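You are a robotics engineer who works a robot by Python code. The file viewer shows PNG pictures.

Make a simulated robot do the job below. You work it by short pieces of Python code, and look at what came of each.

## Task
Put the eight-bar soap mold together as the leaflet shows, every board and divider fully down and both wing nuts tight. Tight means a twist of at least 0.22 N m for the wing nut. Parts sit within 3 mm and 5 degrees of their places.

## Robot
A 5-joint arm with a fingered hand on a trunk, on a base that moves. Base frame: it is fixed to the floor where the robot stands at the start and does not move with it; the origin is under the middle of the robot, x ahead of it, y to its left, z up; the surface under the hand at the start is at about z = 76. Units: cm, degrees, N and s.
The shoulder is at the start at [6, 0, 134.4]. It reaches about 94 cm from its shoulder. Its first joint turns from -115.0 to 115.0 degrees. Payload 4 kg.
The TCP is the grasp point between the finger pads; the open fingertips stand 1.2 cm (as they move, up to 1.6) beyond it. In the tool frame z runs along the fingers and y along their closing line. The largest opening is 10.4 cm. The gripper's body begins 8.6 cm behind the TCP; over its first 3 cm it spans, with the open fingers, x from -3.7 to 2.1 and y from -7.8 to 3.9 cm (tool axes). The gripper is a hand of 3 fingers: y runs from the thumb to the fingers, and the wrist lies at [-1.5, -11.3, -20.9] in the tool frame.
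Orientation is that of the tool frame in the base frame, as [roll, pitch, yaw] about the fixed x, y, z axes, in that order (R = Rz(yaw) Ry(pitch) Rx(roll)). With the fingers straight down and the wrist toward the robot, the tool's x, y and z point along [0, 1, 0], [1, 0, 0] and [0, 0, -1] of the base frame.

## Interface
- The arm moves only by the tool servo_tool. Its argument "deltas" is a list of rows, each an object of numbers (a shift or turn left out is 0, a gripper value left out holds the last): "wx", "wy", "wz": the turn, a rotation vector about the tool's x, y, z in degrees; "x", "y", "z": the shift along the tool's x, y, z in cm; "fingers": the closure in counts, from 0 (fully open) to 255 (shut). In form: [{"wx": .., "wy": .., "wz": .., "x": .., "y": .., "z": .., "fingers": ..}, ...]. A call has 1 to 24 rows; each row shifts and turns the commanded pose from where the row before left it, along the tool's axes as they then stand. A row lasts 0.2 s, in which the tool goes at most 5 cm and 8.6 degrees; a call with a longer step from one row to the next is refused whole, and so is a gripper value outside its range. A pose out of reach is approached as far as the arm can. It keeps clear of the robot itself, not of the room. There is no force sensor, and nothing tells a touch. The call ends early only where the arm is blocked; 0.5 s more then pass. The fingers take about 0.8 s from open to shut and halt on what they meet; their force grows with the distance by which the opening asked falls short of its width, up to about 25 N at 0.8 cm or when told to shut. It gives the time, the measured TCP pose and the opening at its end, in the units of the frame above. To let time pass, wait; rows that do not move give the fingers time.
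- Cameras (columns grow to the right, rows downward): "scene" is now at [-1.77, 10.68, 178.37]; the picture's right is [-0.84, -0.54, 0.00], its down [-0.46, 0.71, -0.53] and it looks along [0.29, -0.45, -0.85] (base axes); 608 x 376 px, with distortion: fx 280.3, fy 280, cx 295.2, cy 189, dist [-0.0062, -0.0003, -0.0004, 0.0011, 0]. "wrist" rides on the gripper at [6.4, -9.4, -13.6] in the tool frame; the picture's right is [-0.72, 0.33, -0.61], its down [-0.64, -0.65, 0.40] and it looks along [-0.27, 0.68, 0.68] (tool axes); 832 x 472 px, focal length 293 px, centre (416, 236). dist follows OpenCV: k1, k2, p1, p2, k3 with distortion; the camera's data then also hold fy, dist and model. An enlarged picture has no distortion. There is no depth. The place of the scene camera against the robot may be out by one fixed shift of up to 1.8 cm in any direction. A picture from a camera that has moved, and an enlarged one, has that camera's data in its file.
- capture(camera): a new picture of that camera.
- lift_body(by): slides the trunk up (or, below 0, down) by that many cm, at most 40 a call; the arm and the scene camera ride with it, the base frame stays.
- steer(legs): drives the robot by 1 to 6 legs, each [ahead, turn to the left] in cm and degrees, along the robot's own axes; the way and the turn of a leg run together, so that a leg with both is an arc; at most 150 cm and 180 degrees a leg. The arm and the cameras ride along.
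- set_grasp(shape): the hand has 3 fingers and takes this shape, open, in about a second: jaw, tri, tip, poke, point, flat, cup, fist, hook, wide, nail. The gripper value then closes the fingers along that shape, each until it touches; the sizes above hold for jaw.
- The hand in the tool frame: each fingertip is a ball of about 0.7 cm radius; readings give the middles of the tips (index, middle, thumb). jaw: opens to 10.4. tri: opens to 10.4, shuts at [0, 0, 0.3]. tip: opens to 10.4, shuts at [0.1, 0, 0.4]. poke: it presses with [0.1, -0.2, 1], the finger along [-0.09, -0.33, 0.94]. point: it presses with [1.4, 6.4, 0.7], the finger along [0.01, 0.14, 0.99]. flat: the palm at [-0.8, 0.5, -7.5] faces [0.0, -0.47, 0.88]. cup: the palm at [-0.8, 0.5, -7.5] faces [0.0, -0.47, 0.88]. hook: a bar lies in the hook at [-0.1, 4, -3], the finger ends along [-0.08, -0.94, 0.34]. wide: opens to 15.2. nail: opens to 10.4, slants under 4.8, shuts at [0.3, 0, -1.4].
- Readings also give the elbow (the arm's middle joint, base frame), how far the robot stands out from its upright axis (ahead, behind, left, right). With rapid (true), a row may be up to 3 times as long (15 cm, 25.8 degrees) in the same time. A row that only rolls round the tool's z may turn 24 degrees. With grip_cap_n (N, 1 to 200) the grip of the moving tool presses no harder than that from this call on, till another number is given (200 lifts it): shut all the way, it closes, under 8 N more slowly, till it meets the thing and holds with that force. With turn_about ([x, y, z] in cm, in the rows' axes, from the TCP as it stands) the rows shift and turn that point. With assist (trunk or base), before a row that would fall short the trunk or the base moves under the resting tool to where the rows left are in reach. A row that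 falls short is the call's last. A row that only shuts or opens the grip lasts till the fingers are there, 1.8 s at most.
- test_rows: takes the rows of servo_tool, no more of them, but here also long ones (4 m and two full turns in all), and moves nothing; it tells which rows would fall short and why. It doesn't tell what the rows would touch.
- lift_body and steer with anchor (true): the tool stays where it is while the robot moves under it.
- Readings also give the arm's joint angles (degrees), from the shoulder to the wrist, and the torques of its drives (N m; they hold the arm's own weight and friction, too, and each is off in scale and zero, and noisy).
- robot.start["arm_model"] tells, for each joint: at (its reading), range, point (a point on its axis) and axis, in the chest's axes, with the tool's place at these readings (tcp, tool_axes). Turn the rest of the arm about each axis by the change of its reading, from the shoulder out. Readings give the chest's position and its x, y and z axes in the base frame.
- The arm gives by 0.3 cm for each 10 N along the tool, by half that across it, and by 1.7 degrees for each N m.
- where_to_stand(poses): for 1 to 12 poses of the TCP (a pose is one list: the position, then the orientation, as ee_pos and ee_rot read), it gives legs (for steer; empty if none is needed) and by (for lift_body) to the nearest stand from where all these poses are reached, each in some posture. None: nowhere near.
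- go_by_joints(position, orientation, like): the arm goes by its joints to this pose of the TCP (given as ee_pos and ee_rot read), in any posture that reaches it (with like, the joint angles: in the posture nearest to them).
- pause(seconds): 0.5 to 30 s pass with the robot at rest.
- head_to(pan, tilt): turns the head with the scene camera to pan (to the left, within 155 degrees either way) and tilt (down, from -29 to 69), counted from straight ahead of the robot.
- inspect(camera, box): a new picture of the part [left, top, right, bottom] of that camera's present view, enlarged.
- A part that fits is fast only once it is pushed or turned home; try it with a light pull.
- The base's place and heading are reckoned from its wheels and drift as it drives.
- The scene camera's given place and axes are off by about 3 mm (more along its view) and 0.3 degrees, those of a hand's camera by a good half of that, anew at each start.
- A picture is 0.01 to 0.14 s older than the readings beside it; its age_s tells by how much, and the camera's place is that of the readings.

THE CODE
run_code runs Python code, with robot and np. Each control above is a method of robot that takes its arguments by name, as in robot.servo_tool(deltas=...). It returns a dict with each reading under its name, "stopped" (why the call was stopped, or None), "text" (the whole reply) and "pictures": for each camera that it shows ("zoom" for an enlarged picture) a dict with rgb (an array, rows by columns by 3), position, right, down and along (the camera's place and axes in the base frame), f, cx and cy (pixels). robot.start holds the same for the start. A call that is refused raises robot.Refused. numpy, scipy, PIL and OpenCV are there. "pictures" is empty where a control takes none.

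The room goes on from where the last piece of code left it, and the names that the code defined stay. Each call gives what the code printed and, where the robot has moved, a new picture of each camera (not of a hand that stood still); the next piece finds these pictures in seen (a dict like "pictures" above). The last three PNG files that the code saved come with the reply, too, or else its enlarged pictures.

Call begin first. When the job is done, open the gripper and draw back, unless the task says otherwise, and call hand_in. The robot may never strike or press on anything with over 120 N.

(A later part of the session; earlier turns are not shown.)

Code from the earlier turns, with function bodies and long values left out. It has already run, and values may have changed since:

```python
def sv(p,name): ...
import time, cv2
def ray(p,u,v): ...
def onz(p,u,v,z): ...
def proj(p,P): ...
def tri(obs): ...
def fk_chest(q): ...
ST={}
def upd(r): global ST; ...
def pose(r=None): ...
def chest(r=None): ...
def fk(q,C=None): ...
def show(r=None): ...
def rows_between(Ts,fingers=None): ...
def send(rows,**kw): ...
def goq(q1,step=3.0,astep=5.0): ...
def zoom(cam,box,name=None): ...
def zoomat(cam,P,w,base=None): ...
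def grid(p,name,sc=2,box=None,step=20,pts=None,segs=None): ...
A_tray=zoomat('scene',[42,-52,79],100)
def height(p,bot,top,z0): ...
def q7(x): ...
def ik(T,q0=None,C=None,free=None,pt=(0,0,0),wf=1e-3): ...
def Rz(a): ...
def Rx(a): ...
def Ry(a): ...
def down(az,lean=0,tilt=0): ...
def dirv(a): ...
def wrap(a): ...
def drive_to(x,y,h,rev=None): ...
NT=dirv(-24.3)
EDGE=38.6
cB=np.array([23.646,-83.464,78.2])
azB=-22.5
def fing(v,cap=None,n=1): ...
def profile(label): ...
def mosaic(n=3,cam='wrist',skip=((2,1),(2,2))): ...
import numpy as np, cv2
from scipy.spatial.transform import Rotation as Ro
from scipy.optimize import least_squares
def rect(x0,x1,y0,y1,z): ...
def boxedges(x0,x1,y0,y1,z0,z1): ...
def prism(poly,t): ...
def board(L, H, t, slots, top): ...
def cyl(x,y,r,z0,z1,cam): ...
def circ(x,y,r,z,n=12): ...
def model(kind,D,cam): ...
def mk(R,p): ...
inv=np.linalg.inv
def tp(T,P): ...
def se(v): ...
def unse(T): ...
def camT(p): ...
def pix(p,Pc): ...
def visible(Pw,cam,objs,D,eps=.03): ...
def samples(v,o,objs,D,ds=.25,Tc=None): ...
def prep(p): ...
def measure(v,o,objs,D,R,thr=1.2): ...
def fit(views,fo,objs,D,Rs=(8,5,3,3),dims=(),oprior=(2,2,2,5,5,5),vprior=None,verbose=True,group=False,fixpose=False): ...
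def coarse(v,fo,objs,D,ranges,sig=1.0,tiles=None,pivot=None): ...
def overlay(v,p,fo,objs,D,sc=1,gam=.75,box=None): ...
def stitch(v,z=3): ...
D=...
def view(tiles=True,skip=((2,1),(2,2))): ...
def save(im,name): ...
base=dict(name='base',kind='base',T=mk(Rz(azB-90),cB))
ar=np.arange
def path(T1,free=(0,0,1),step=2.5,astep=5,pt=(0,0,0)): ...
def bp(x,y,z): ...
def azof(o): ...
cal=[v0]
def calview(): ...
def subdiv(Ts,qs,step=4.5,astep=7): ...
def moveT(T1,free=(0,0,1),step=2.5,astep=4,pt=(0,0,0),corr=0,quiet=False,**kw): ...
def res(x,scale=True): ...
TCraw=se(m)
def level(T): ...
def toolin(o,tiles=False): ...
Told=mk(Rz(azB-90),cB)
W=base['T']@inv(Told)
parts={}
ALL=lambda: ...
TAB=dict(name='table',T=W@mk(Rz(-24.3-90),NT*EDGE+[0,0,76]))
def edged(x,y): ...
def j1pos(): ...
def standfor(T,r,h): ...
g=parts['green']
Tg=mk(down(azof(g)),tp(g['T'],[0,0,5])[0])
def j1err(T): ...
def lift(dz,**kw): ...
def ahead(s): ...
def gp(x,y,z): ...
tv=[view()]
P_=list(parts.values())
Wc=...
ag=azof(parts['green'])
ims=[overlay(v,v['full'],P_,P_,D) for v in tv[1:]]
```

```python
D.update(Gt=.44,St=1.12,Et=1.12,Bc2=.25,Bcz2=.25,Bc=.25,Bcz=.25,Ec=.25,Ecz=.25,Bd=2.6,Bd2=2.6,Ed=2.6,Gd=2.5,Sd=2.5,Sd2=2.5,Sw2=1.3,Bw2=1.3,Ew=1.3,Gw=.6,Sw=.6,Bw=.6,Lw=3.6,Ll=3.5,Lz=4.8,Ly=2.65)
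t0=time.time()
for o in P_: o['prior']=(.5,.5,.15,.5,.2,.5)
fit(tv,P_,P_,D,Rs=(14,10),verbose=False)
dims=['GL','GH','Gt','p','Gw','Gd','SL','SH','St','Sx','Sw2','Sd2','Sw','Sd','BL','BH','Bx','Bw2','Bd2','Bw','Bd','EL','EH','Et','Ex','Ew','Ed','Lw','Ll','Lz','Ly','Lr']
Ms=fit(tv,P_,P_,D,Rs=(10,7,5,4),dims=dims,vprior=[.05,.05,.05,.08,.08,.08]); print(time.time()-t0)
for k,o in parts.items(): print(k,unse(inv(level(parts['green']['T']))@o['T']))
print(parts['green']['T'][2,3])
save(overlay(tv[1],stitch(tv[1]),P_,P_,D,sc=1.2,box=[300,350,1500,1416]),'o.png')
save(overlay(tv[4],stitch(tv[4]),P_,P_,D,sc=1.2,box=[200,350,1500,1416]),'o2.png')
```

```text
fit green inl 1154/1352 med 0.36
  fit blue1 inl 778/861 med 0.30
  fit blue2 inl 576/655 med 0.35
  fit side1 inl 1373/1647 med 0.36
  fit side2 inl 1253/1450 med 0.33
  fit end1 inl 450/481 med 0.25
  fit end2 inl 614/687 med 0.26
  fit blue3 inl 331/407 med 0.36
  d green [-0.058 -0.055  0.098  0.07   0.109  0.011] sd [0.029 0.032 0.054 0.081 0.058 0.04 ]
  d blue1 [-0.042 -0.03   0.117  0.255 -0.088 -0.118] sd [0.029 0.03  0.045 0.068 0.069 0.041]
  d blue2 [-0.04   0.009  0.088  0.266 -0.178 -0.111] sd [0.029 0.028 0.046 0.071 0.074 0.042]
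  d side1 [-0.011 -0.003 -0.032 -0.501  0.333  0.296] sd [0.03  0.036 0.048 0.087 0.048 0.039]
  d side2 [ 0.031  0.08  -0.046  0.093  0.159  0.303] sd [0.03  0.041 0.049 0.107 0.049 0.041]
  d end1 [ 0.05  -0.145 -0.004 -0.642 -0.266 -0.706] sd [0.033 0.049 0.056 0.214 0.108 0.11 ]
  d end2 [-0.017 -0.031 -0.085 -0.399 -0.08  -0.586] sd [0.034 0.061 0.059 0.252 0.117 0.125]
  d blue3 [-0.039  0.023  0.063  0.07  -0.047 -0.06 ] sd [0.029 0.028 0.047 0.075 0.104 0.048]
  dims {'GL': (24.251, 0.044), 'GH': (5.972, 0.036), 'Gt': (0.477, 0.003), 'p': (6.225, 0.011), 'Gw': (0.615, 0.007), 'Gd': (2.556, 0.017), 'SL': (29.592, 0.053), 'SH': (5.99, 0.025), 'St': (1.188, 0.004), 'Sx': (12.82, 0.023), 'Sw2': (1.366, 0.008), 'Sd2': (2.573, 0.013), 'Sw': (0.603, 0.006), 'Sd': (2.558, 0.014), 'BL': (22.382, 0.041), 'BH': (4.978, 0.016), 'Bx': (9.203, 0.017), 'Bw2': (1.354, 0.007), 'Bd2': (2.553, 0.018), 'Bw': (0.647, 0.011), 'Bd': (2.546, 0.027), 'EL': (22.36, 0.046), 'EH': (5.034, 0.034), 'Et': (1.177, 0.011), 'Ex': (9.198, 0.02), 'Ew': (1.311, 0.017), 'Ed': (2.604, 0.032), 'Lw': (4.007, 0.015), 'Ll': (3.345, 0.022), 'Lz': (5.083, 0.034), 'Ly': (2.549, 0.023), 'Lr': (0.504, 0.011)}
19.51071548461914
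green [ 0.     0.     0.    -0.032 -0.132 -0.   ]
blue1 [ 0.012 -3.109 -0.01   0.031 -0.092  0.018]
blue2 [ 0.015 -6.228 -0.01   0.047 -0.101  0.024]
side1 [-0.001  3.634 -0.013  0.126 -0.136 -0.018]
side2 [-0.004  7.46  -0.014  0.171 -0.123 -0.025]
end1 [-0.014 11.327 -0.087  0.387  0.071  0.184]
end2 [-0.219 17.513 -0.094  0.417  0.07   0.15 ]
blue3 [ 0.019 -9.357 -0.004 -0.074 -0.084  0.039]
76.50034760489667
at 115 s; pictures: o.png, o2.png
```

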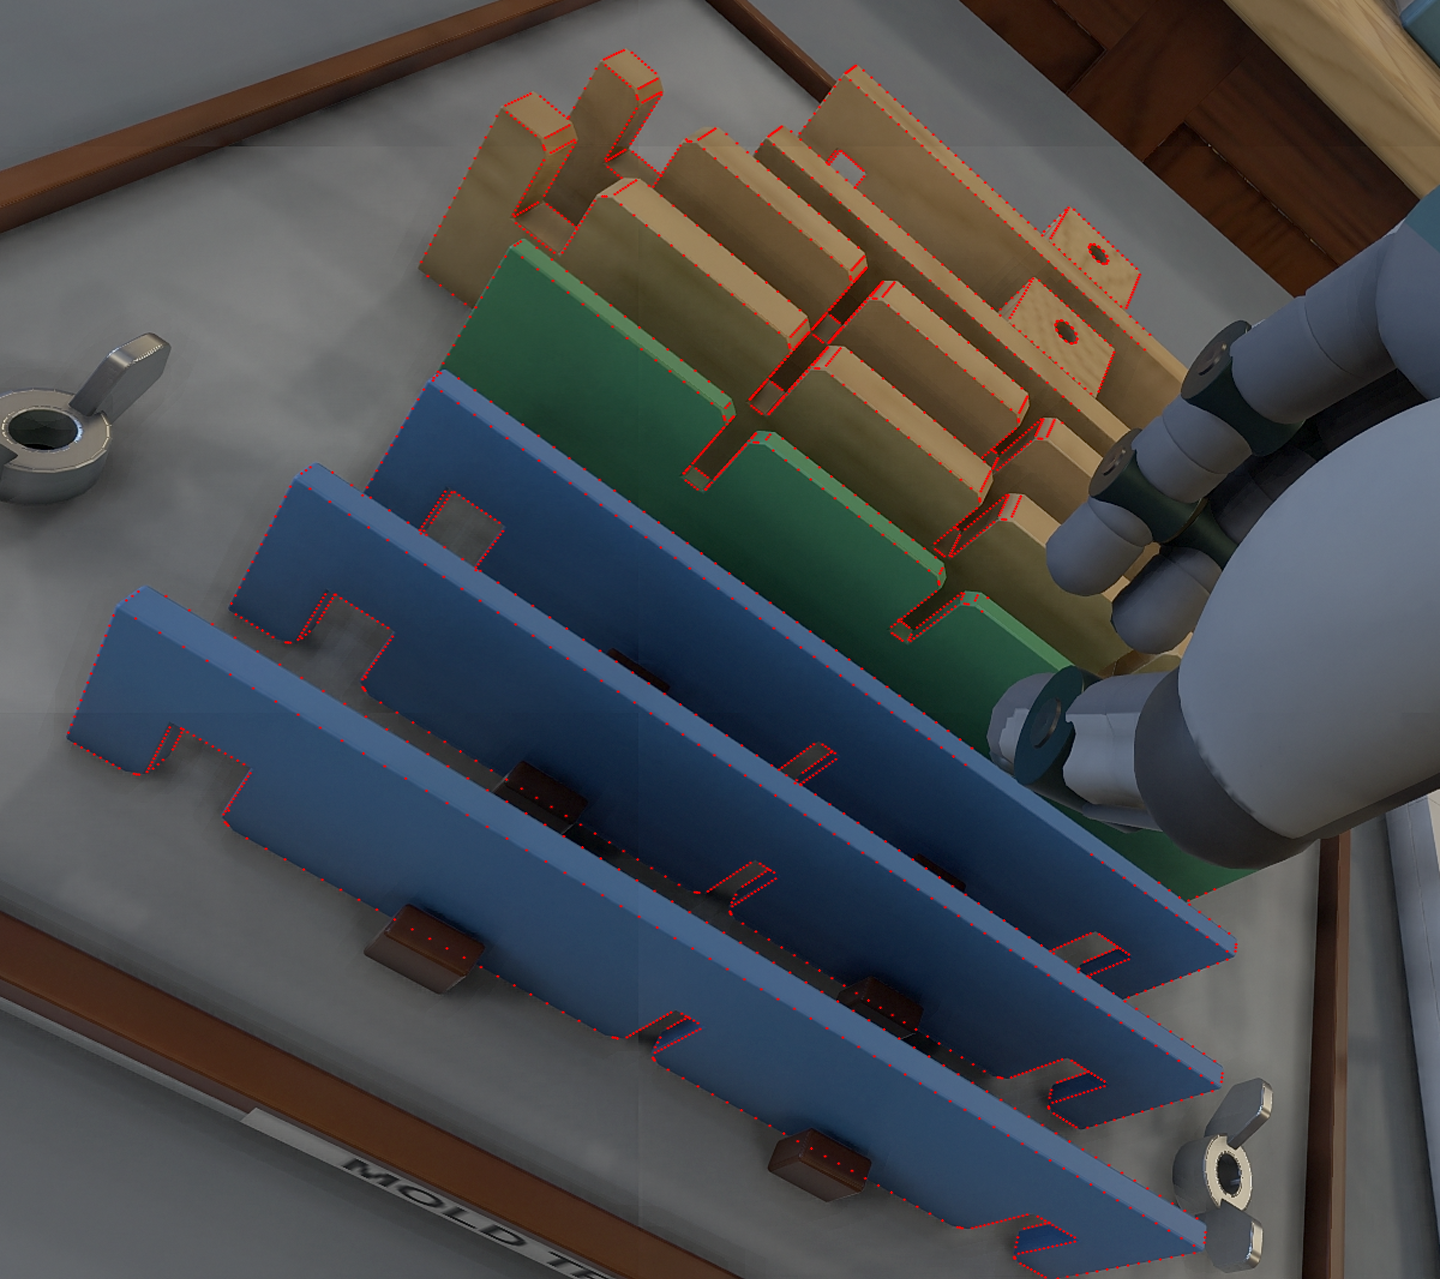

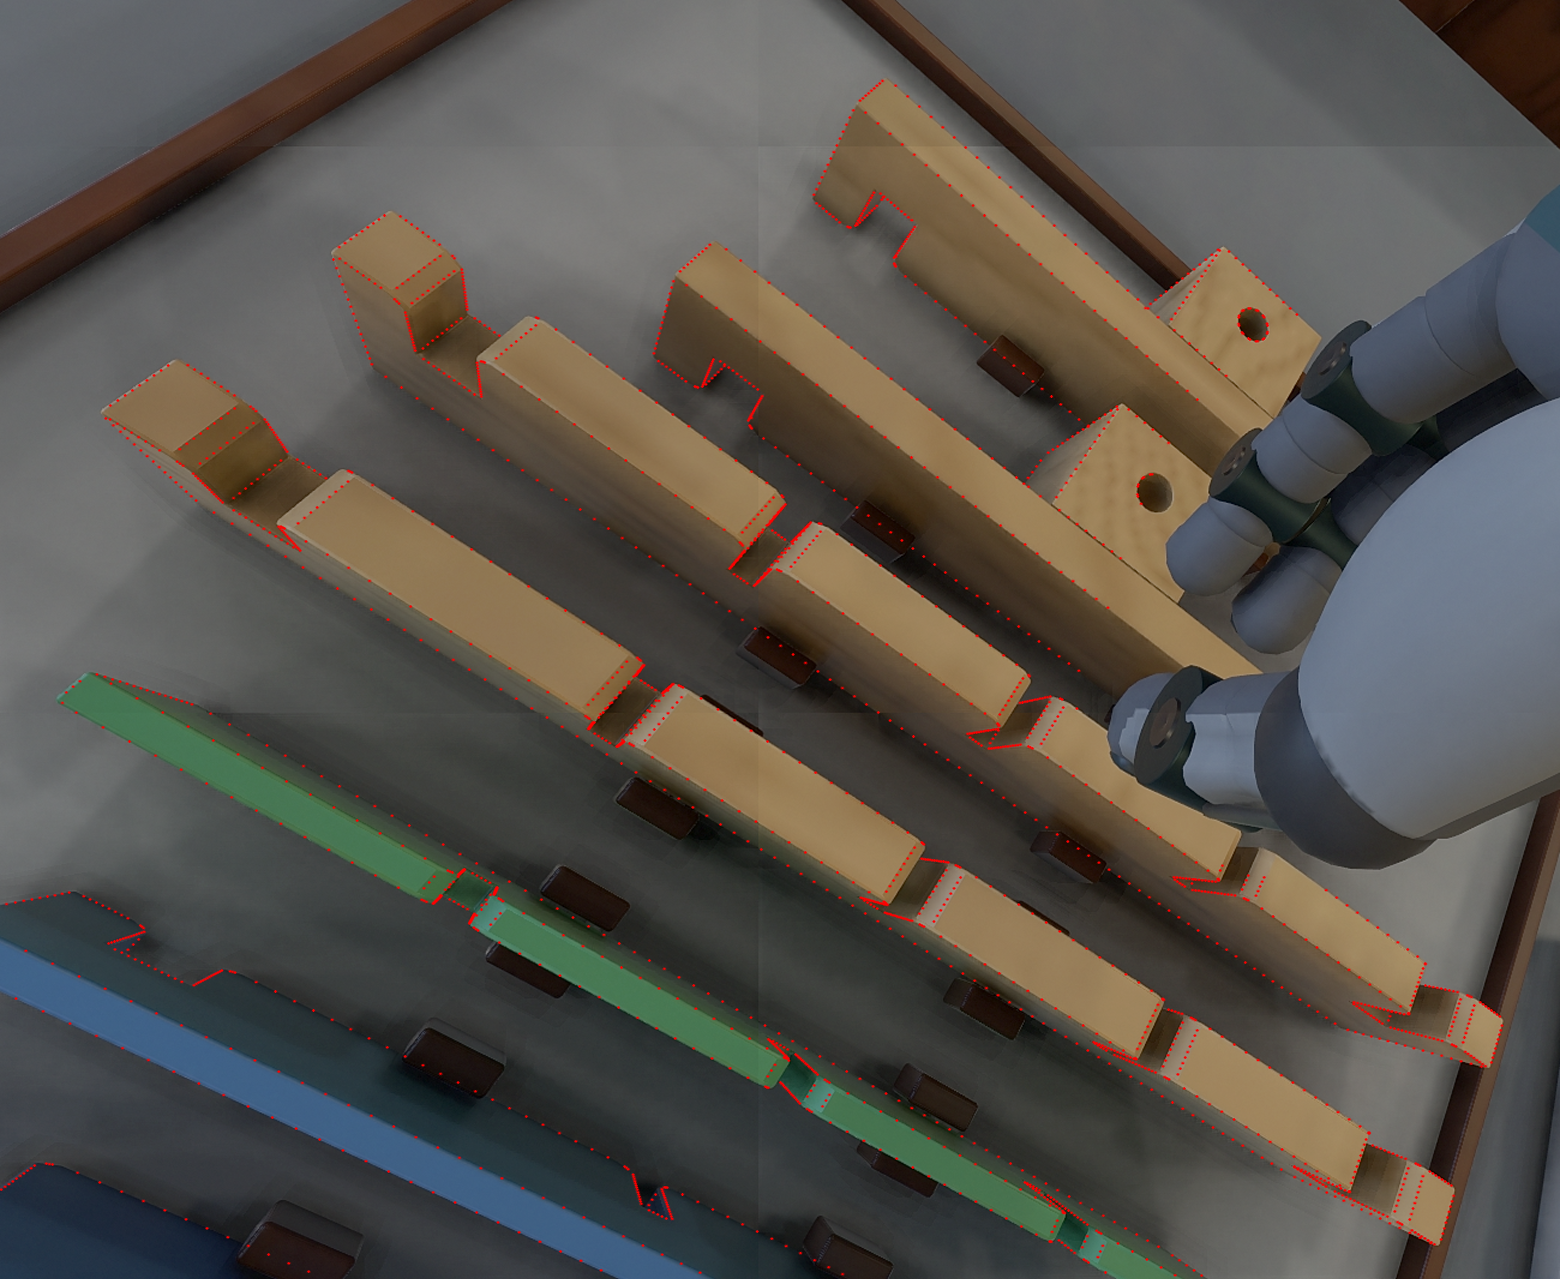

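```python
k=9.2/D['gy']
for n in ['bL','bW','bH','gy','gw','gl','cw','cl','sx','sr','sh','str']: D[n]*=k
print({n:round(D[n],3) for n in ['bL','bW','bH','gy','gw','gl','cw','cl','sx','sr','sh','str']})
Tb_now=base['T'].copy(); base['T']=level(cal[0]['Tb'])
s=least_squares(lambda x:res(np.r_[x,(k-1)*100]),np.zeros(12)); print(s.x,s.cost); XC=se(s.x[:6]); TC=TCraw@XC; print(unse(TC)); zb=(base['T']@se(s.x[6:12]))[2,3]
base['T']=Tb_now; base['T'][2,3]=zb; print(zb)
for v in tv: v['Tn']=v['Traw']@XC; v['Tc']=v['Tn'].copy()
D.update(Sx=12.8,p=6.225,Bx=9.2,Ex=9.2,Ly=2.6)
dims=['GL','GH','Gt','Gw','Gd','SL','SH','St','Sw2','Sd2','Sw','Sd','BL','BH','Bw2','Bd2','Bw','Bd','EL','EH','Et','Ew','Ed','Lw','Ll','Lz','Ly','Lr','Gc','Gcz','Sc','Scz','Sc2','Scz2','Bc2','Bcz2']
Ms=fit(tv,P_,P_,D,Rs=(8,5,4,3),dims=dims,vprior=[.05,.05,.05,.08,.08,.08],verbose=False)
print({n:round(D[n],3) for n in dims})
for k_,o in parts.items(): print(k_,unse(inv(level(parts['green']['T']))@o['T']))
print(parts['green']['T'][2,3])
# base relative to tray, from the views that see it
b=dict(base); coarse(tv[1],[b],ALL(),D,[ar(-1,1.1,.2),ar(-1,1.1,.2),0,0,0,ar(-1,1.1,.5)]); base['T']=b['T']; base['prior']=(1,1,.1,.1,.1,1)
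fit(tv,[base],ALL(),D,Rs=(10,6,4,3)); print(unse(inv(level(parts['green']['T']))@base['T']))
# table edge and legs
save(np.vstack([overlay(tv[1],tv[1]['full'],[base],ALL(),D),overlay(cal[5],cal[5]['full'],[],ALL(),D)]),'o.png')
```

```text
{'bL': np.float64(35.785), 'bW': np.float64(23.316), 'bH': np.float64(2.132), 'gy': np.float64(9.2), 'gw': np.float64(1.268), 'gl': np.float64(29.727), 'cw': np.float64(0.562), 'cl': np.float64(24.393), 'sx': np.float64(15.429), 'sr': np.float64(0.396), 'sh': np.float64(6.452), 'str': np.float64(0.304)}
[ 0.047  0.094  0.159  0.051  0.036  0.03   0.108  0.066  0.043 -0.007 -0.039  0.001] 28.04650158803535
[  6.391  -9.312 -13.405 -38.845  48.027 134.39 ]
78.30254462955
{'GL': np.float64(24.215), 'GH': np.float64(5.969), 'Gt': np.float64(0.475), 'Gw': np.float64(0.598), 'Gd': np.float64(2.559), 'SL': np.float64(29.539), 'SH': np.float64(5.983), 'St': np.float64(1.183), 'Sw2': np.float64(1.346), 'Sd2': np.float64(2.572), 'Sw': np.float64(0.59), 'Sd': np.float64(2.558), 'BL': np.float64(22.345), 'BH': np.float64(4.978), 'Bw2': np.float64(1.357), 'Bd2': np.float64(2.556), 'Bw': np.float64(0.649), 'Bd': np.float64(2.548), 'EL': np.float64(22.325), 'EH': np.float64(5.015), 'Et': np.float64(1.179), 'Ew': np.float64(1.325), 'Ed': np.float64(2.594), 'Lw': np.float64(4.007), 'Ll': np.float64(3.349), 'Lz': np.float64(5.065), 'Ly': np.float64(2.551), 'Lr': np.float64(0.504), 'Gc': np.float64(0.294), 'Gcz': np.float64(0.314), 'Sc': np.float64(0.298), 'Scz': np.float64(0.318), 'Sc2': np.float64(0.27), 'Scz2': np.float64(0.341), 'Bc2': np.float64(0.331), 'Bcz2': np.float64(0.228)}
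green [-0.     0.     0.    -0.006 -0.079 -0.   ]
blue1 [ 0.011 -3.104 -0.014  0.053 -0.072  0.004]
blue2 [ 0.015 -6.217 -0.011  0.051 -0.098  0.008]
side1 [-0.001  3.624 -0.01   0.113 -0.075 -0.012]
side2 [-0.002  7.443 -0.012  0.181 -0.069 -0.009]
end1 [-0.01  11.281 -0.071  0.187 -0.058  0.041]
end2 [-0.212 17.473 -0.089  0.263 -0.003  0.055]
blue3 [-0.001 -9.343 -0.002 -0.09  -0.162 -0.018]
76.49950602037418
  coarse [-0.2 -0.4  0.   0.   0.  -0.5] score 3.95
  fit base inl 271/271 med 0.21
  d base [-0.161 -0.098  0.101 -0.061  0.01  -0.127] sd [0.048 0.042 0.037 0.072 0.088 0.126]
[42.603  5.044  1.904 -0.062  0.005  9.264]
at 115 s; pictures: o.png
```

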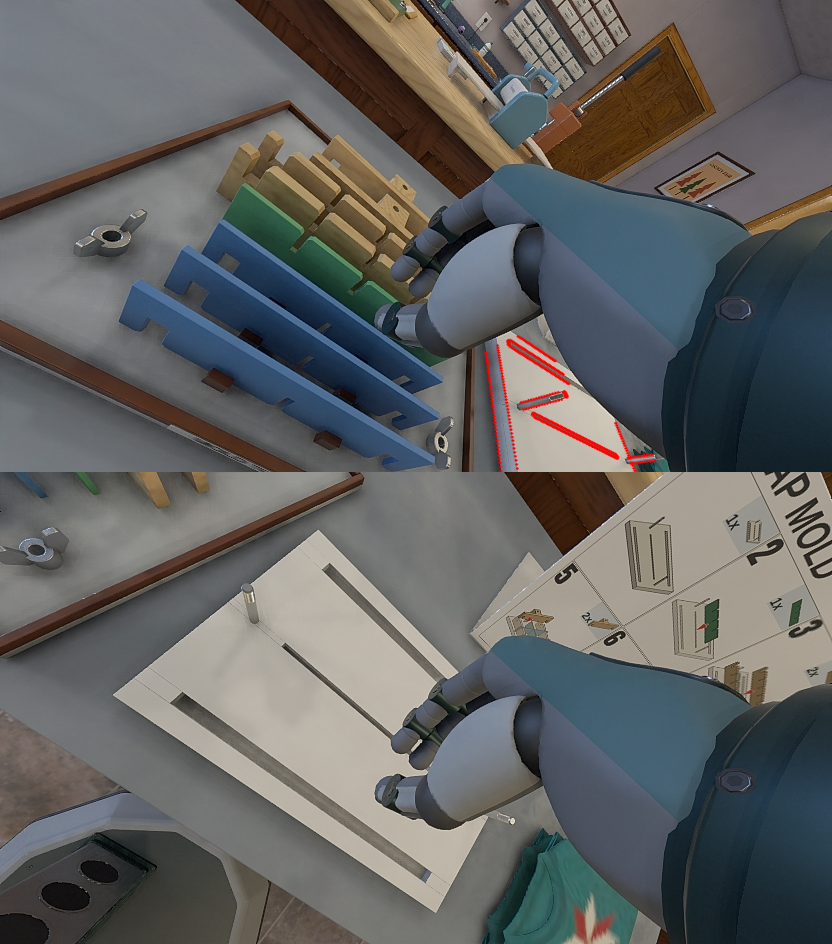

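```python
def vray(v,u,w,p=None):
    p=p or v['full']; d=np.array([(u+.5-p['cx'])/p['f'],(w+.5-p['cy'])/p['f'],1]); d=v['Tc'][:3,:3]@d; return v['Tc'][:3,3],d/np.linalg.norm(d)
def vonz(v,u,w,z,p=None):
    o,d=vray(v,u,w,p); return o+d*(z-o[2])/d[2]
def vtri(obs):
    A=np.zeros((3,3));b=np.zeros(3); rs=[vray(*o) for o in obs]
    for o,d in rs: M=np.eye(3)-np.outer(d,d); A+=M; b+=M@o
    X=np.linalg.solve(A,b); return X,[round(float(np.linalg.norm(np.cross(X-o,d))),3) for o,d in rs]
for v in cal: v['Tc']=v['Traw']@XC
Tb0=level(cal[5]['Tb']); Tb0[2,3]=78.3
for u,w in [(2,186),(230,338),(428,470)]: print('edge',tp(inv(Tb0),vonz(cal[5],u,w,76.15)))
print('model edge',tp(inv(base['T'])@TAB['T'],[[-100,0,0],[-70,0,0],[-50,0,0],[-30,0,0]]))
X,e=vtri([(cal[0],567,71),(cal[2],613,25),(cal[6],1331-832,586-472)]); print('leaflet top left',tp(inv(Tb0),X),e)
X,e=vtri([(cal[0],385,253),(cal[2],417,221),(cal[3],351,224)]); print('leaflet bottom left',tp(inv(Tb0),X),e)
g=parts['green']
for lean in (10,-10):
    Tg=mk(down(azof(g)+180,lean),gp(0,0,4.4)); 
    for h in (-25,):
        c,az=standfor(mk(Tg[:3,:3],Tg[:3,3]),-63,h); print(lean,c,az,edged(*c[:2]))
        C=mk(Rz(h),[c[0],c[1],112]); print(ik(Tg,q0=[0,70,0,45,0,90,160*np.sign(lean)],C=C),ik(Tg,q0=[0,70,0,45,0,90,-160*np.sign(lean)],C=C))
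print(ST['robot x, y, heading'],edged(*ST['robot x, y, heading'][:2]))
```

```text
edge [[-24.977 -14.035  -2.15 ]]
edge [[ -5.411 -14.391  -2.15 ]]
edge [[ 20.741 -14.867  -2.15 ]]
model edge [[-166.301  -13.385   -2.419]
 [-136.307  -13.999   -2.414]
 [-116.311  -14.409   -2.411]
 [ -96.315  -14.818   -2.408]]
leaflet top left [[ 2.369 33.52  24.117]] [0.079, 0.081, 0.159]
leaflet bottom left [[ 2.36  17.778 -1.279]] [0.083, 0.154, 0.183]
10 [-13.63  -22.952 101.238] 160.50405332106888 39.018042810220024
(array([ -3.858,  67.384,   0.   ,  62.484,   0.   ,  88.055, 172.   ]), np.float64(0.021951139284227317), array([13.966, -5.4  , 17.529])) (array([  -5.5  ,   69.141,    0.   ,   59.751,    0.   ,   89.249, -163.675]), np.float64(2.6783168378089938e-06), array([-0.002,  0.001,  0.002]))
-10 [ -2.337  -5.208 101.762] 134.54702428312666 36.058033441275875
(array([  18.733,   69.41 ,    0.   ,   58.718,    0.   ,   89.785, -172.   ]), np.float64(0.02161394869541424), array([-10.827,  10.357, -17.457])) (array([ 20.459,  68.5  ,   0.   ,  60.097,   0.   ,  89.544, 163.661]), np.float64(1.1060997643327995e-07), array([ 0., -0., -0.]))
[-7.92, -9.04, -114.9] 39.560840213355945
at 115 s; pictures: none, as the robot has not moved
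```

```python
TAB['T']=level(base['T'])@se([0,-14.5,-2.15,0,0,-1.04])
def armline(T):
    w=tp(T,[-1.508,-11.352,-20.918])[0]; ax=T[:3,:3]@[0,.602,.799]; d=np.r_[ax[:2]/np.linalg.norm(ax[:2]),0]
    if d@TAB['T'][:3,1]<0: d=-d
    return w,d,np.array([-d[1],d[0],0])
def center(): return chest()[:3,3]*[1,1,0]
def heading(): return np.degrees(np.arctan2(chest()[1,0],chest()[0,0]))
def tabaz(): return azof(TAB)
def plan_stand(T,h,h0=None):
    w,d,n=armline(T); hv=dirv(heading() if h0 is None else h0); j=center()+6*dirv(h)
    s=((w-j)@n)/(hv@n); return s,(w-j-s*hv)@d,edged(*(center()+s*hv)[:2])
def azerr(T):
    w,d,n=armline(T); v=w-j1pos(); return np.degrees(np.arctan2(v@n,v@d)),v@n,v@d
def turn(a):
    r=upd(robot.steer(legs=[[0,float(a)]])); print('  turned',round(a,2),r['robot x, y, heading'],r['stopped']); return r
Tg=mk(down(azof(g)+180,10),gp(0,0,4.4))
print(plan_stand(Tg,tabaz()-20), heading(), tabaz())
lift(14)
q=list(ST['joint angles']); print(q, pose()[:3,3])
q1=[q[0],45,0,75,0,90,-163.7]
for s in np.linspace(0,1,9):
    F=fk(np.array(q)+(np.array(q1)-q)*s); print(tp(inv(TAB['T']),[F[:3,3],tp(F,TC[:3,3])[0]]).round(1).ravel())
```

```text
(np.float64(13.187143579510135), np.float64(63.8801911521655), np.float64(41.73055305686559)) -114.84036715634076 -24.250887340424732
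  move err [-0.04  0.01  0.07] ori [-0.22 -0.33  0.  ] q [-81.7  48.   78.8  26.2   0. ]
[-81.7, 48.0, 0.0, 78.8, 0.0, 26.2, 0.0] [ 45.75 -49.13 103.51]
[-41.8  23.7  27.3 -49.2  17.9  42.1]
[-41.   20.5  27.1 -48.2  14.5  41.8]
[-40.1  17.7  27.4 -46.4  11.4  42.5]
[-39.2  15.4  28.1 -43.9   9.1  43.8]
[-38.6  13.4  29.  -41.    7.9  45.4]
[-38.4  11.8  29.9 -38.2   7.9  47. ]
[-38.6  10.4  30.9 -35.8   8.9  48.2]
[-39.3   9.   32.  -34.2  10.6  48.7]
[-40.4   7.4  33.2 -33.6  12.5  48.5]
at 117 s; pictures: scene, wrist
```

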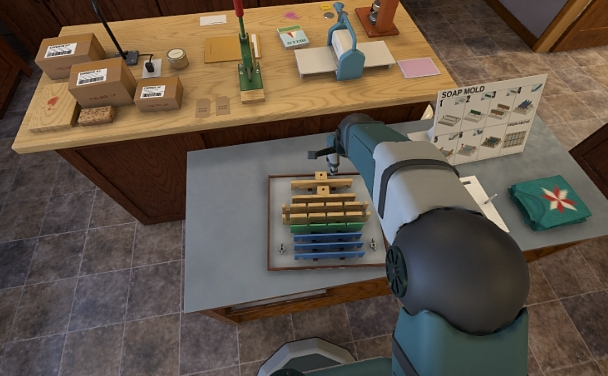

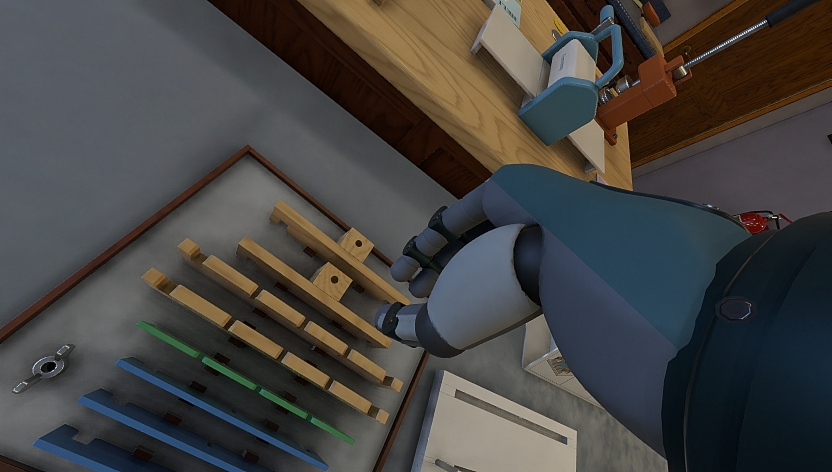

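```python
goq(q1); show()
goq([-45]+q1[1:])
ahead(plan_stand(Tg,tabaz()-20)[0]); turn(tabaz()-20-heading()); print(azerr(Tg))
upd(robot.lift_body(by=-8))
Tp=Tg.copy(); Tp[2,3]+=11
qq,e,eo=ik(Tp,q0=[-25,60,0,55,0,90,-163.7],free=[0,0,1]); print(qq,e,eo)
q=np.array(ST['joint angles'])
for s in np.linspace(0,1,5):
    F=fk(q+(qq-q)*s); print(tp(inv(TAB['T']),[F[:3,3],tp(F,TC[:3,3])[0]]).round(1).ravel())
upd(robot.head_to(pan=10,tilt=58))
```

```text
t 125.4 pos [30.22, -43.61, 109.3] rot [-172.1, -8.1, -137.2] w 1.59 q [-81.8, 44.9, 0.0, 75.5, 0.0, 89.6, -163.7] tq [-0.7, -18.78, 0.04, -4.76, 0.09, 0.47, 0.08] base [-7.92, -9.04, -114.9] chest [-7.77, -9.06, 124.46] stopped None
  drove 13.17 [-13.35, -20.33, -114.5] None
  turned 70.49 [-13.68, -20.56, -41.9] None
(np.float64(-0.5962754306287702), np.float64(-0.6641142024506916), np.float64(63.812066116007806))
[ -21.906   63.216    0.      59.758    0.      95.168 -163.69 ] 8.12002098096791e-10 [ 0.    -0.    -0.658]
[-62.7   9.5  25.3 -60.3  17.7  40.6]
[-58.2  12.   23.  -55.2  20.4  38.1]
[-53.4  13.9  20.6 -49.6  22.4  35.5]
[-48.4  15.1  18.2 -43.8  23.7  32.8]
[-43.2  15.6  15.6 -37.8  24.2  30. ]
at 136 s; pictures: scene, wrist
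```

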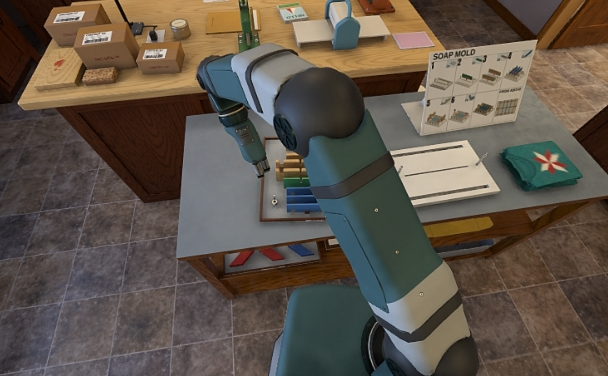

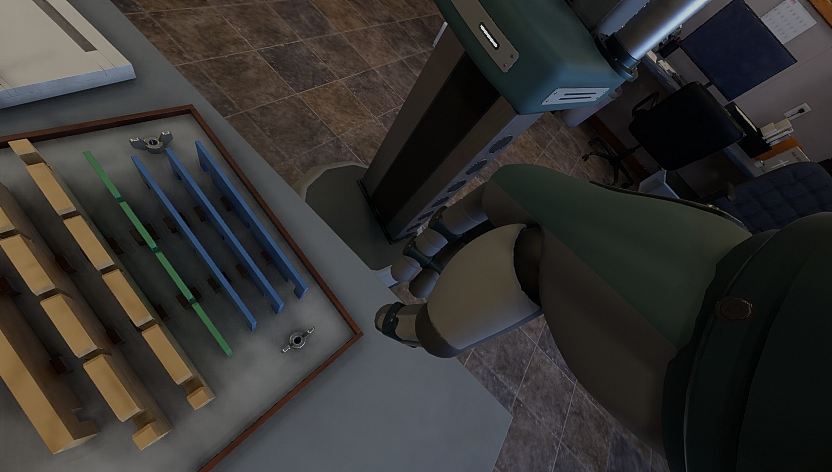

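```python
held=None
def statics(): return [o for o in ALL() if o is not held]
def reloc(v,use=None,rng=2.5,yaw=2.4,show=True):
    use=use or statics(); T0=use[0]['T'].copy(); occ=ALL()
    if rng>0:
        coarse(v,use,occ,D,[ar(-rng,rng+.01,.25),ar(-rng,rng+.01,.25),0,0,0,ar(-yaw,yaw+.01,.6)],sig=1.3,pivot=level(T0))
        coarse(v,use,occ,D,[ar(-.3,.31,.1),ar(-.3,.31,.1),ar(-.3,.31,.1),0,0,ar(-.6,.61,.2)],sig=.8,pivot=level(use[0]['T']))
    pr=use[0].get('prior'); use[0]['prior']=(.5,.5,.2,.3,.3,.5)
    big=v['tiles'][0]['f']>400
    fit([v],use,occ,D,Rs=(8,5,3) if big else (3,2,2),group=True,verbose=show)
    if pr is not None: use[0]['prior']=pr
    Wc=use[0]['T']@inv(T0)
    for o in statics()+[TAB]+list(NUTS.values()):
        if not any(o is u for u in use) and o is not held: o['T']=Wc@o['T']
    # keep the world level: take any tilt out again
    tilt=level(base['T'])@inv(base['T']); c=use[0]['T'][:3,3]; L=mk(tilt[:3,:3],c-tilt[:3,:3]@c)
    for o in statics()+[TAB]+list(NUTS.values()):
        if o is not held: o['T']=L@o['T']
    v['Tc']=L@v['Tc']
    print('  reloc shift',unse(inv(T0)@use[0]['T']).round(2))
NUTS={}
base['T']=level(base['T'])
for o in P_: o['T']=level(o['T']); o['T'][2,3]=76.5
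goq(qq)
v=view(); reloc(v,[parts[k] for k in ['green','side1','side2','blue1','blue2','blue3']])
Tg=mk(down(azof(g)+180,10),gp(0,0,4.4)); print(azerr(Tg))
save(overlay(v,stitch(v),ALL(),ALL(),D,sc=.7,box=[0,0,1800,1416]),'o.png')
```

```text
coarse [-1.75  0.    0.    0.    0.    1.2 ] score 2.33
  coarse [ 0.  -0.1  0.1  0.   0.   0.4] score 3.62
  fit green inl 290/316 med 0.34
  fit side1 inl 374/406 med 0.21
  fit side2 inl 246/264 med 0.47
  fit blue1 inl 186/188 med 0.42
  fit blue2 inl 85/97 med 0.51
  fit blue3 inl 60/64 med 0.26
  d green [ 0.032  0.011  0.034  0.076 -0.035  0.004] sd [0.004 0.004 0.009 0.04  0.051 0.014]
  reloc shift [-1.72 -0.09  0.13  0.   -0.    1.6 ]
(np.float64(-0.3447395541414874), np.float64(-0.3848541821315959), np.float64(63.962066449534156))
at 138 s; pictures: scene, wrist, o.png
```

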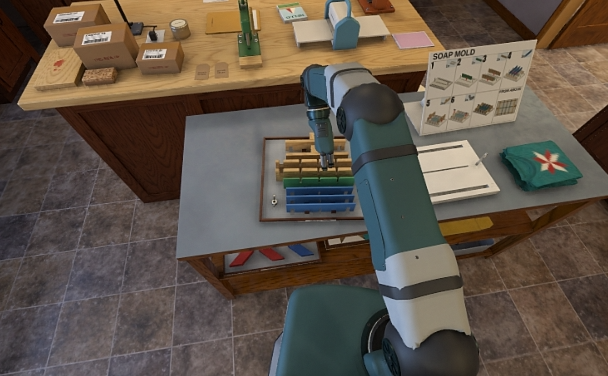

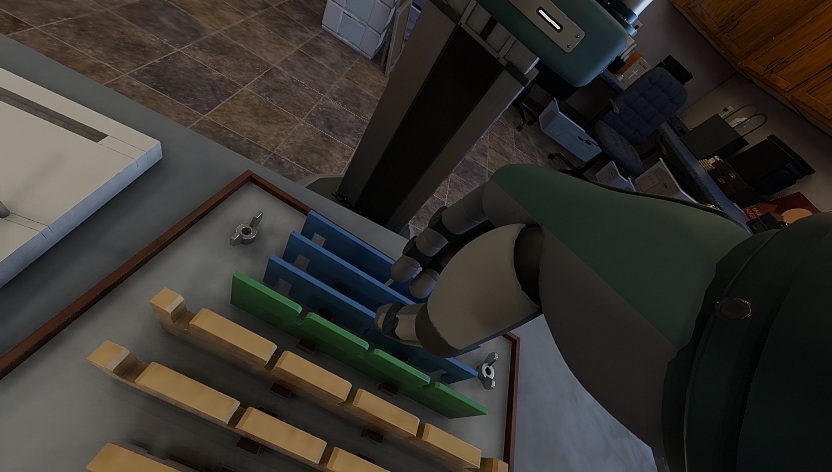

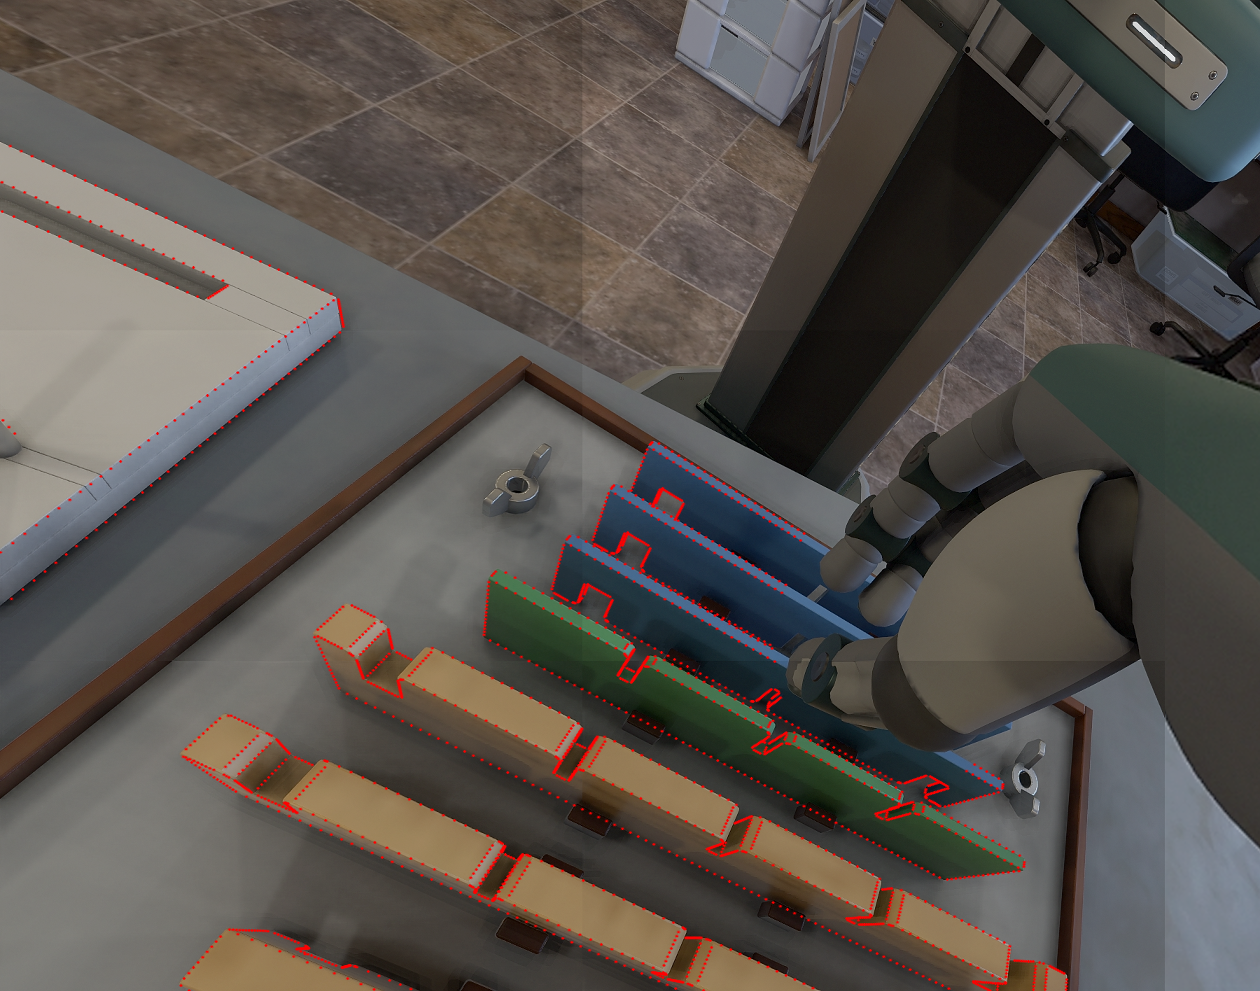

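```python
def vtool(v): return v['Tc']@inv(TC)
def moveV(T1,cur,**kw):
    """move so that the tool, seen now at cur, comes to T1"""
    return moveT(pose()@inv(cur)@T1,**kw)
def look(use,tiles=False,rng=0,show=False):
    """tool pose from the camera against fixed objects (objects are not changed)"""
    v=view(tiles,skip=((2,1),(2,2),(2,0))); v['Tc']=CORR[0]@v['Tc']; v['Tn']=v['Tc'].copy()
    big=v['tiles'][0]['f']>400
    v2=dict(v); v2['tiles']=[v['full']]
    fit([v2],use,ALL(),D,Rs=(4,3,2),vprior=[.2,.2,.2,.3,.3,.3],fixpose=True,verbose=show and not big); v['Tc']=v2['Tc']
    if big: fit([v],use,ALL(),D,Rs=(4,3),vprior=[.2,.2,.2,.3,.3,.3],fixpose=True,verbose=show)
    return v
CORR=[np.eye(4)]
def grip_pose(o,R,x,z,y=0): return mk(R,tp(o['T'],[x,y,z])[0]-R@[0,0,.37])
def tipsin(o,Tt): return tp(inv(o['T'])@Tt,ST['fingertips'])
upd(robot.set_grasp(shape='tri')); fing(225); print(ST['grip_width'],ST['fingertips'])
Tg=grip_pose(g,down(azof(g)+180,10),0,D['GH']-1.05)
def up(T,dz): T=T.copy(); T[2,3]+=dz; return T
gn=g['T'][:3,1]; TP=(0,0,.37)
moveT(up(Tg,2.5),free=gn,pt=TP)
use=[parts[k] for k in ['green','side1','side2','blue1','blue2']]
v=look(use,show=True); print(tipsin(g,vtool(v)), unse(inv(up(Tg,2.5))@vtool(v)))
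z=zoom('wrist',[330,230,500,370]); 
im=overlay(v,z,use,ALL(),D)
for c in tp(inv(TC),ST['fingertips']):
    u,w=pix(z,c[None])[0]; cv2.circle(im,(int(u),int(w)),int(.7/np.linalg.norm(c)*z['f']),(255,255,0),1,cv2.LINE_AA)
save(im,'o.png')
```

```text
1.12 [[0.95, 1.26, 0.39], [-0.92, 1.36, 0.41], [0.03, -1.38, 0.28]]
  move err [ 0.39 -0.17 -0.19] ori [ 0.17 -0.1   0.07] q [ -24.    73.1   53.2   91.7 -164. ]
  fit green inl 177/191 med 0.15
  fit side1 inl 394/416 med 0.19
  fit side2 inl 267/273 med 0.19
  fit blue1 inl 67/69 med 0.21
  fit blue2 inl 53/57 med 0.23
[[ 0.503 -0.76   7.535]
 [-1.336 -0.863  7.195]
 [-0.427  1.878  7.486]] [-0.436 -0.498 -0.049  0.021 -0.138 -0.1  ]
at 143 s; pictures: scene, wrist, o.png
```

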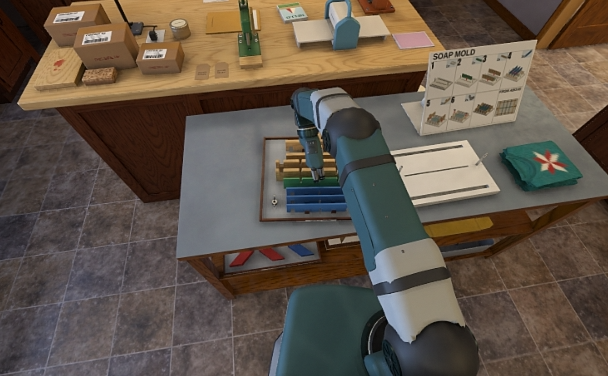

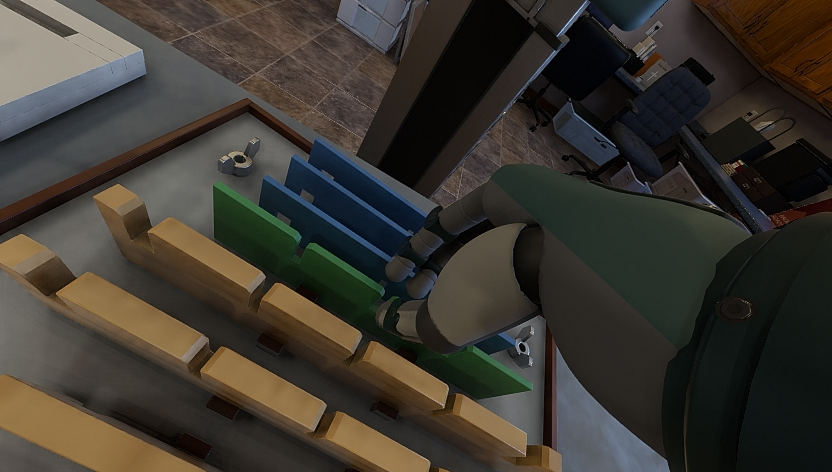

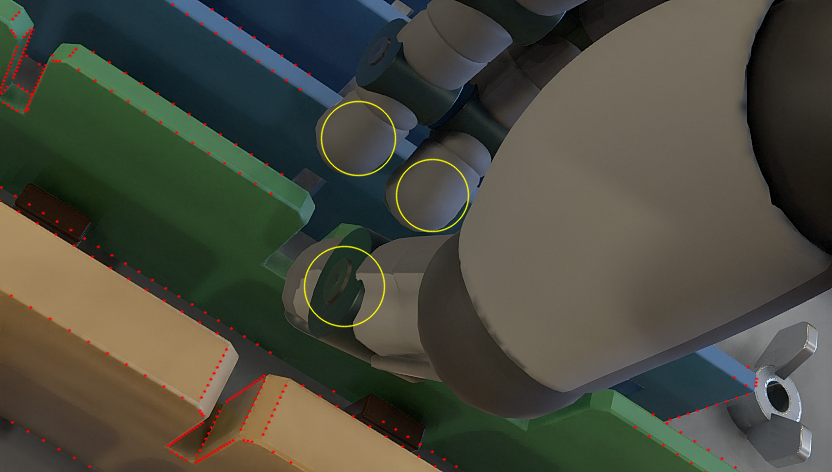

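```python
def servo(T1,use,free,pt=(0,0,0),tol=.07,n=5,v=None,ref=None,**kw):
    for i in range(n+1):
        if v is None or i>0: v=look(use)
        cur=vtool(v); Rr=(ref or use[0])['T'][:3,:3]
        e=Rr.T@(tp(cur,pt)[0]-tp(T1,pt)[0]); eo=Rr.T@Ro.from_matrix(cur[:3,:3]@T1[:3,:3].T).as_rotvec(degrees=True)
        print('  servo',e.round(2),eo.round(2))
        if np.abs(e).max()<tol or i==n: return v
        moveV(T1,cur,free=free,pt=pt,quiet=True,**kw)
v=servo(up(Tg,2.0),use,gn,TP); print(tipsin(g,vtool(v))); show(); print(ST['text'])
```

```text
servo [-0.44  0.5   0.47] [-0.    0.13  0.1 ]
  servo [-0.06 -0.01  0.04] [ 0.1   0.34 -0.01]
[[ 0.884 -1.266  7.101]
 [-0.957 -1.365  6.768]
 [-0.042  1.375  7.06 ]]
t 143.3 pos [39.44, -43.44, 83.83] rot [-179.9, -9.6, -121.1] w 1.11 q [-23.6, 72.4, 0.0, 55.6, 0.0, 90.0, -164.3] tq [-0.29, -21.58, 0.04, -4.38, 0.04, 0.61, 0.01] base [-13.68, -20.56, -41.9] chest [-13.11, -20.64, 116.44] stopped None
clock: 143.3
ee_pos: [39.44, -43.44, 83.83]
ee_rot: [-179.9, -9.6, -121.1]
grip_width: 1.11
shape: tri
fingertips: [[0.95, 1.26, 0.39], [-0.92, 1.36, 0.41], [0.03, -1.38, 0.28]]
joint angles: [-23.6, 72.4, 0.0, 55.6, 0.0, 90.0, -164.3]
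joint torques: [-0.29, -21.58, 0.04, -4.38, 0.04, 0.61, 0.01]
elbow: [22.96, -35.29, 123.06]
joints allow a turn about the tool's z of: [0.0, 0.0]
trunk travel left (down, up): [-67.7, 31.3]
robot x, y, heading: [-13.68, -20.56, -41.9]
stands out: [70.9, 28.6, 32.6, 32.6]
chest position: [-13.11, -20.64, 116.44]
chest axes: [[0.7423, -0.6701, -0.0001], [0.6701, 0.7423, -0.0003], [0.0003, 0.0001, 1.0]]
head pan, tilt: [10.1, 58.1]
at 143 s; pictures: scene, wrist
```

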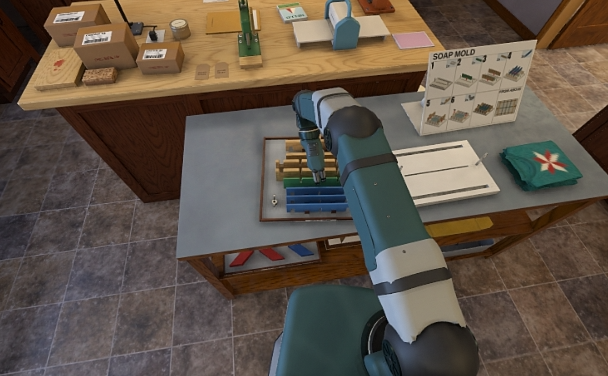

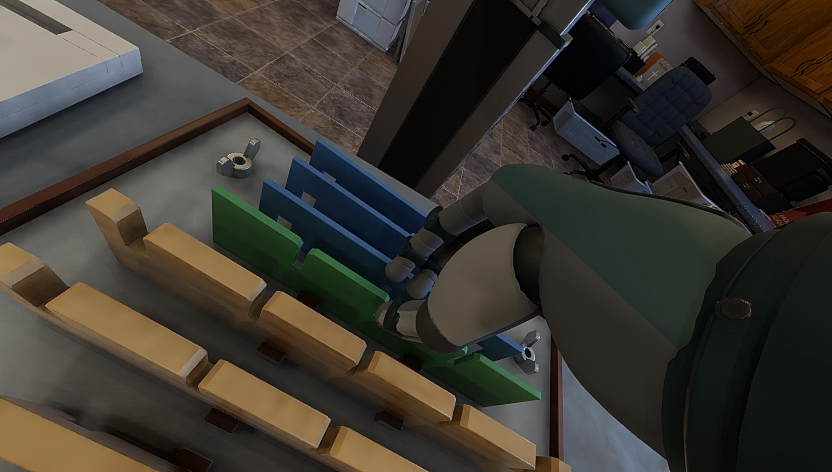

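```python
v=servo(up(Tg,1.0),use,gn,TP,v=v,n=2,tol=.1,step=.5)
v=servo(Tg,use,gn,TP,v=v,n=2,tol=.1,step=.5); print(tipsin(g,vtool(v)))
def closeup(v,objs,box=(330,230,500,370),tips=True):
    z=zoom('wrist',box); im=overlay(v,z,objs,ALL(),D)
    if tips:
        for c in tp(inv(TC),ST['fingertips']):
            u,w=pix(z,c[None])[0]; cv2.circle(im,(int(u),int(w)),int(.7/np.linalg.norm(c)*z['f']),(255,255,0),1,cv2.LINE_AA)
    return im
upd(robot.head_to(pan=5,tilt=58))
zs=zoomat('scene',gp(0,0,5),70)
save(closeup(v,use),'o.png'); save(grid(zs,None,1.5,step=0),'o2.png')
```

```text
servo [-0.06 -0.01  1.04] [ 0.1   0.34 -0.01]
  servo [ 0.03 -0.   -0.03] [ 0.04  0.36 -0.06]
  servo [ 0.03 -0.    0.97] [ 0.04  0.36 -0.06]
  servo [-0.04 -0.    0.11] [-0.01  0.33 -0.02]
  servo [-0.01 -0.06 -0.11] [ 0.02  0.38 -0.04]
[[ 0.927 -1.317  4.951]
 [-0.803 -1.396  4.749]
 [ 0.004  1.324  4.907]]
at 147 s; pictures: scene, wrist, o.png, o2.png
```

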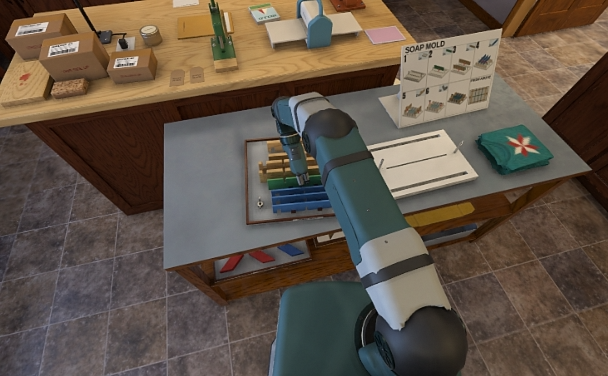

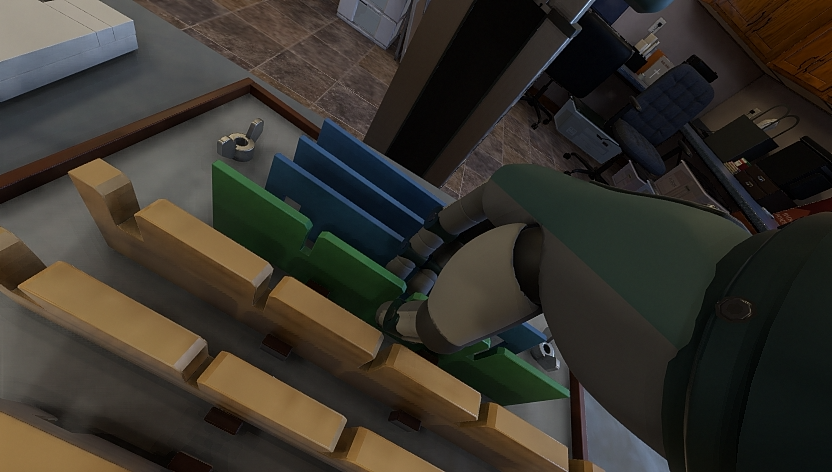

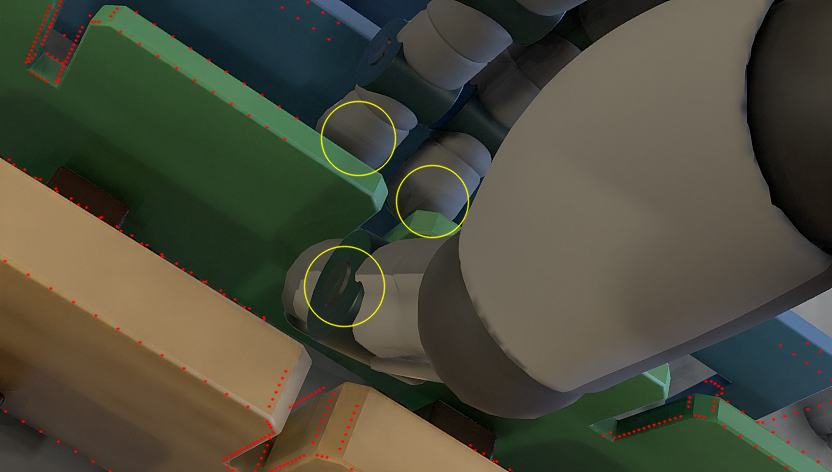

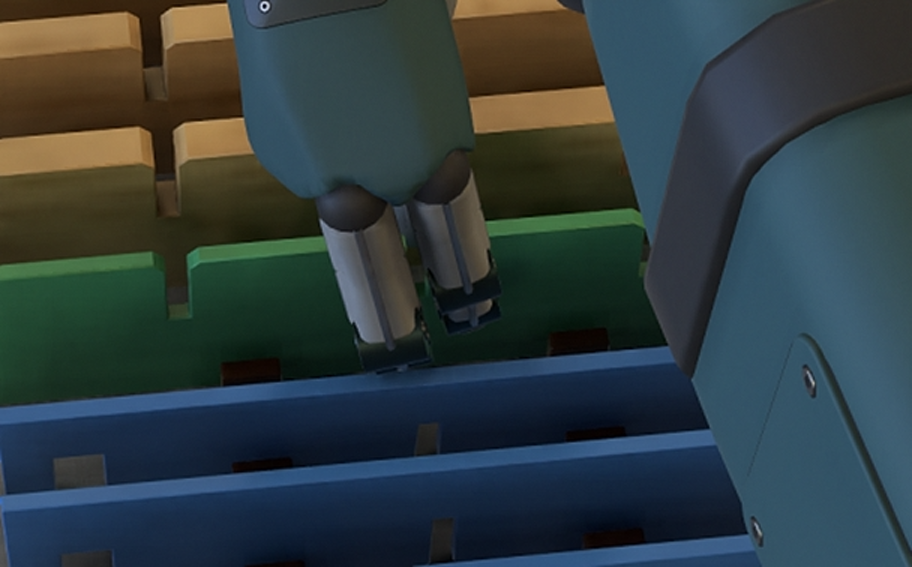

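```python
print(ST['fingertips'])
fing(255); fing(255); print(ST['grip_width'],ST['fingertips'])
def fitheld(v,o,Rs=(4,3,2),show=True,prior=(.3,.3,.3,3,2,2)):
    o['prior']=prior
    v2=dict(v); v2['tiles']=[v['full']]; fit([v2],[o],ALL(),D,Rs=Rs,verbose=show and v['tiles'][0]['f']<400)
    if v['tiles'][0]['f']>400: fit([v],[o],ALL(),D,Rs=(5,4,3),verbose=show)
    return inv(vtool(v))@o['T']
g0=g['T'].copy()
use2=[parts[k] for k in ['side1','side2','blue2']]
v=look(use2,tiles=True); G=fitheld(v,g); print('moved',unse(inv(g0)@g['T']),'\nin tool',unse(G),'\ntips',tipsin(g,vtool(v)))
save(overlay(v,stitch(v),[g,parts['blue1']],ALL(),D,sc=1,box=[500,350,1800,1350]),'o.png')
```

```text
[[0.95, 1.26, 0.39], [-0.98, 1.27, 0.45], [0.03, -1.38, 0.28]]
0.02 [[0.65, 0.4, 0.41], [-1.04, 0.4, 0.29], [-0.22, -0.31, 0.18]]
  fit green inl 180/195 med 0.32
  d green [-0.005  0.014  0.012 -0.019 -0.101  0.042] sd [0.007 0.011 0.014 0.125 0.093 0.055]
moved [ 0.053  0.076  0.049 -0.086 -0.013  0.02 ] 
in tool [ -0.85   -0.156   5.036 179.317  -0.285  15.03 ] 
tips [[ 0.707 -0.564  4.81 ]
 [-0.979 -0.559  4.647]
 [-0.187  0.148  4.893]]
at 148 s; pictures: scene, wrist, o.png
```

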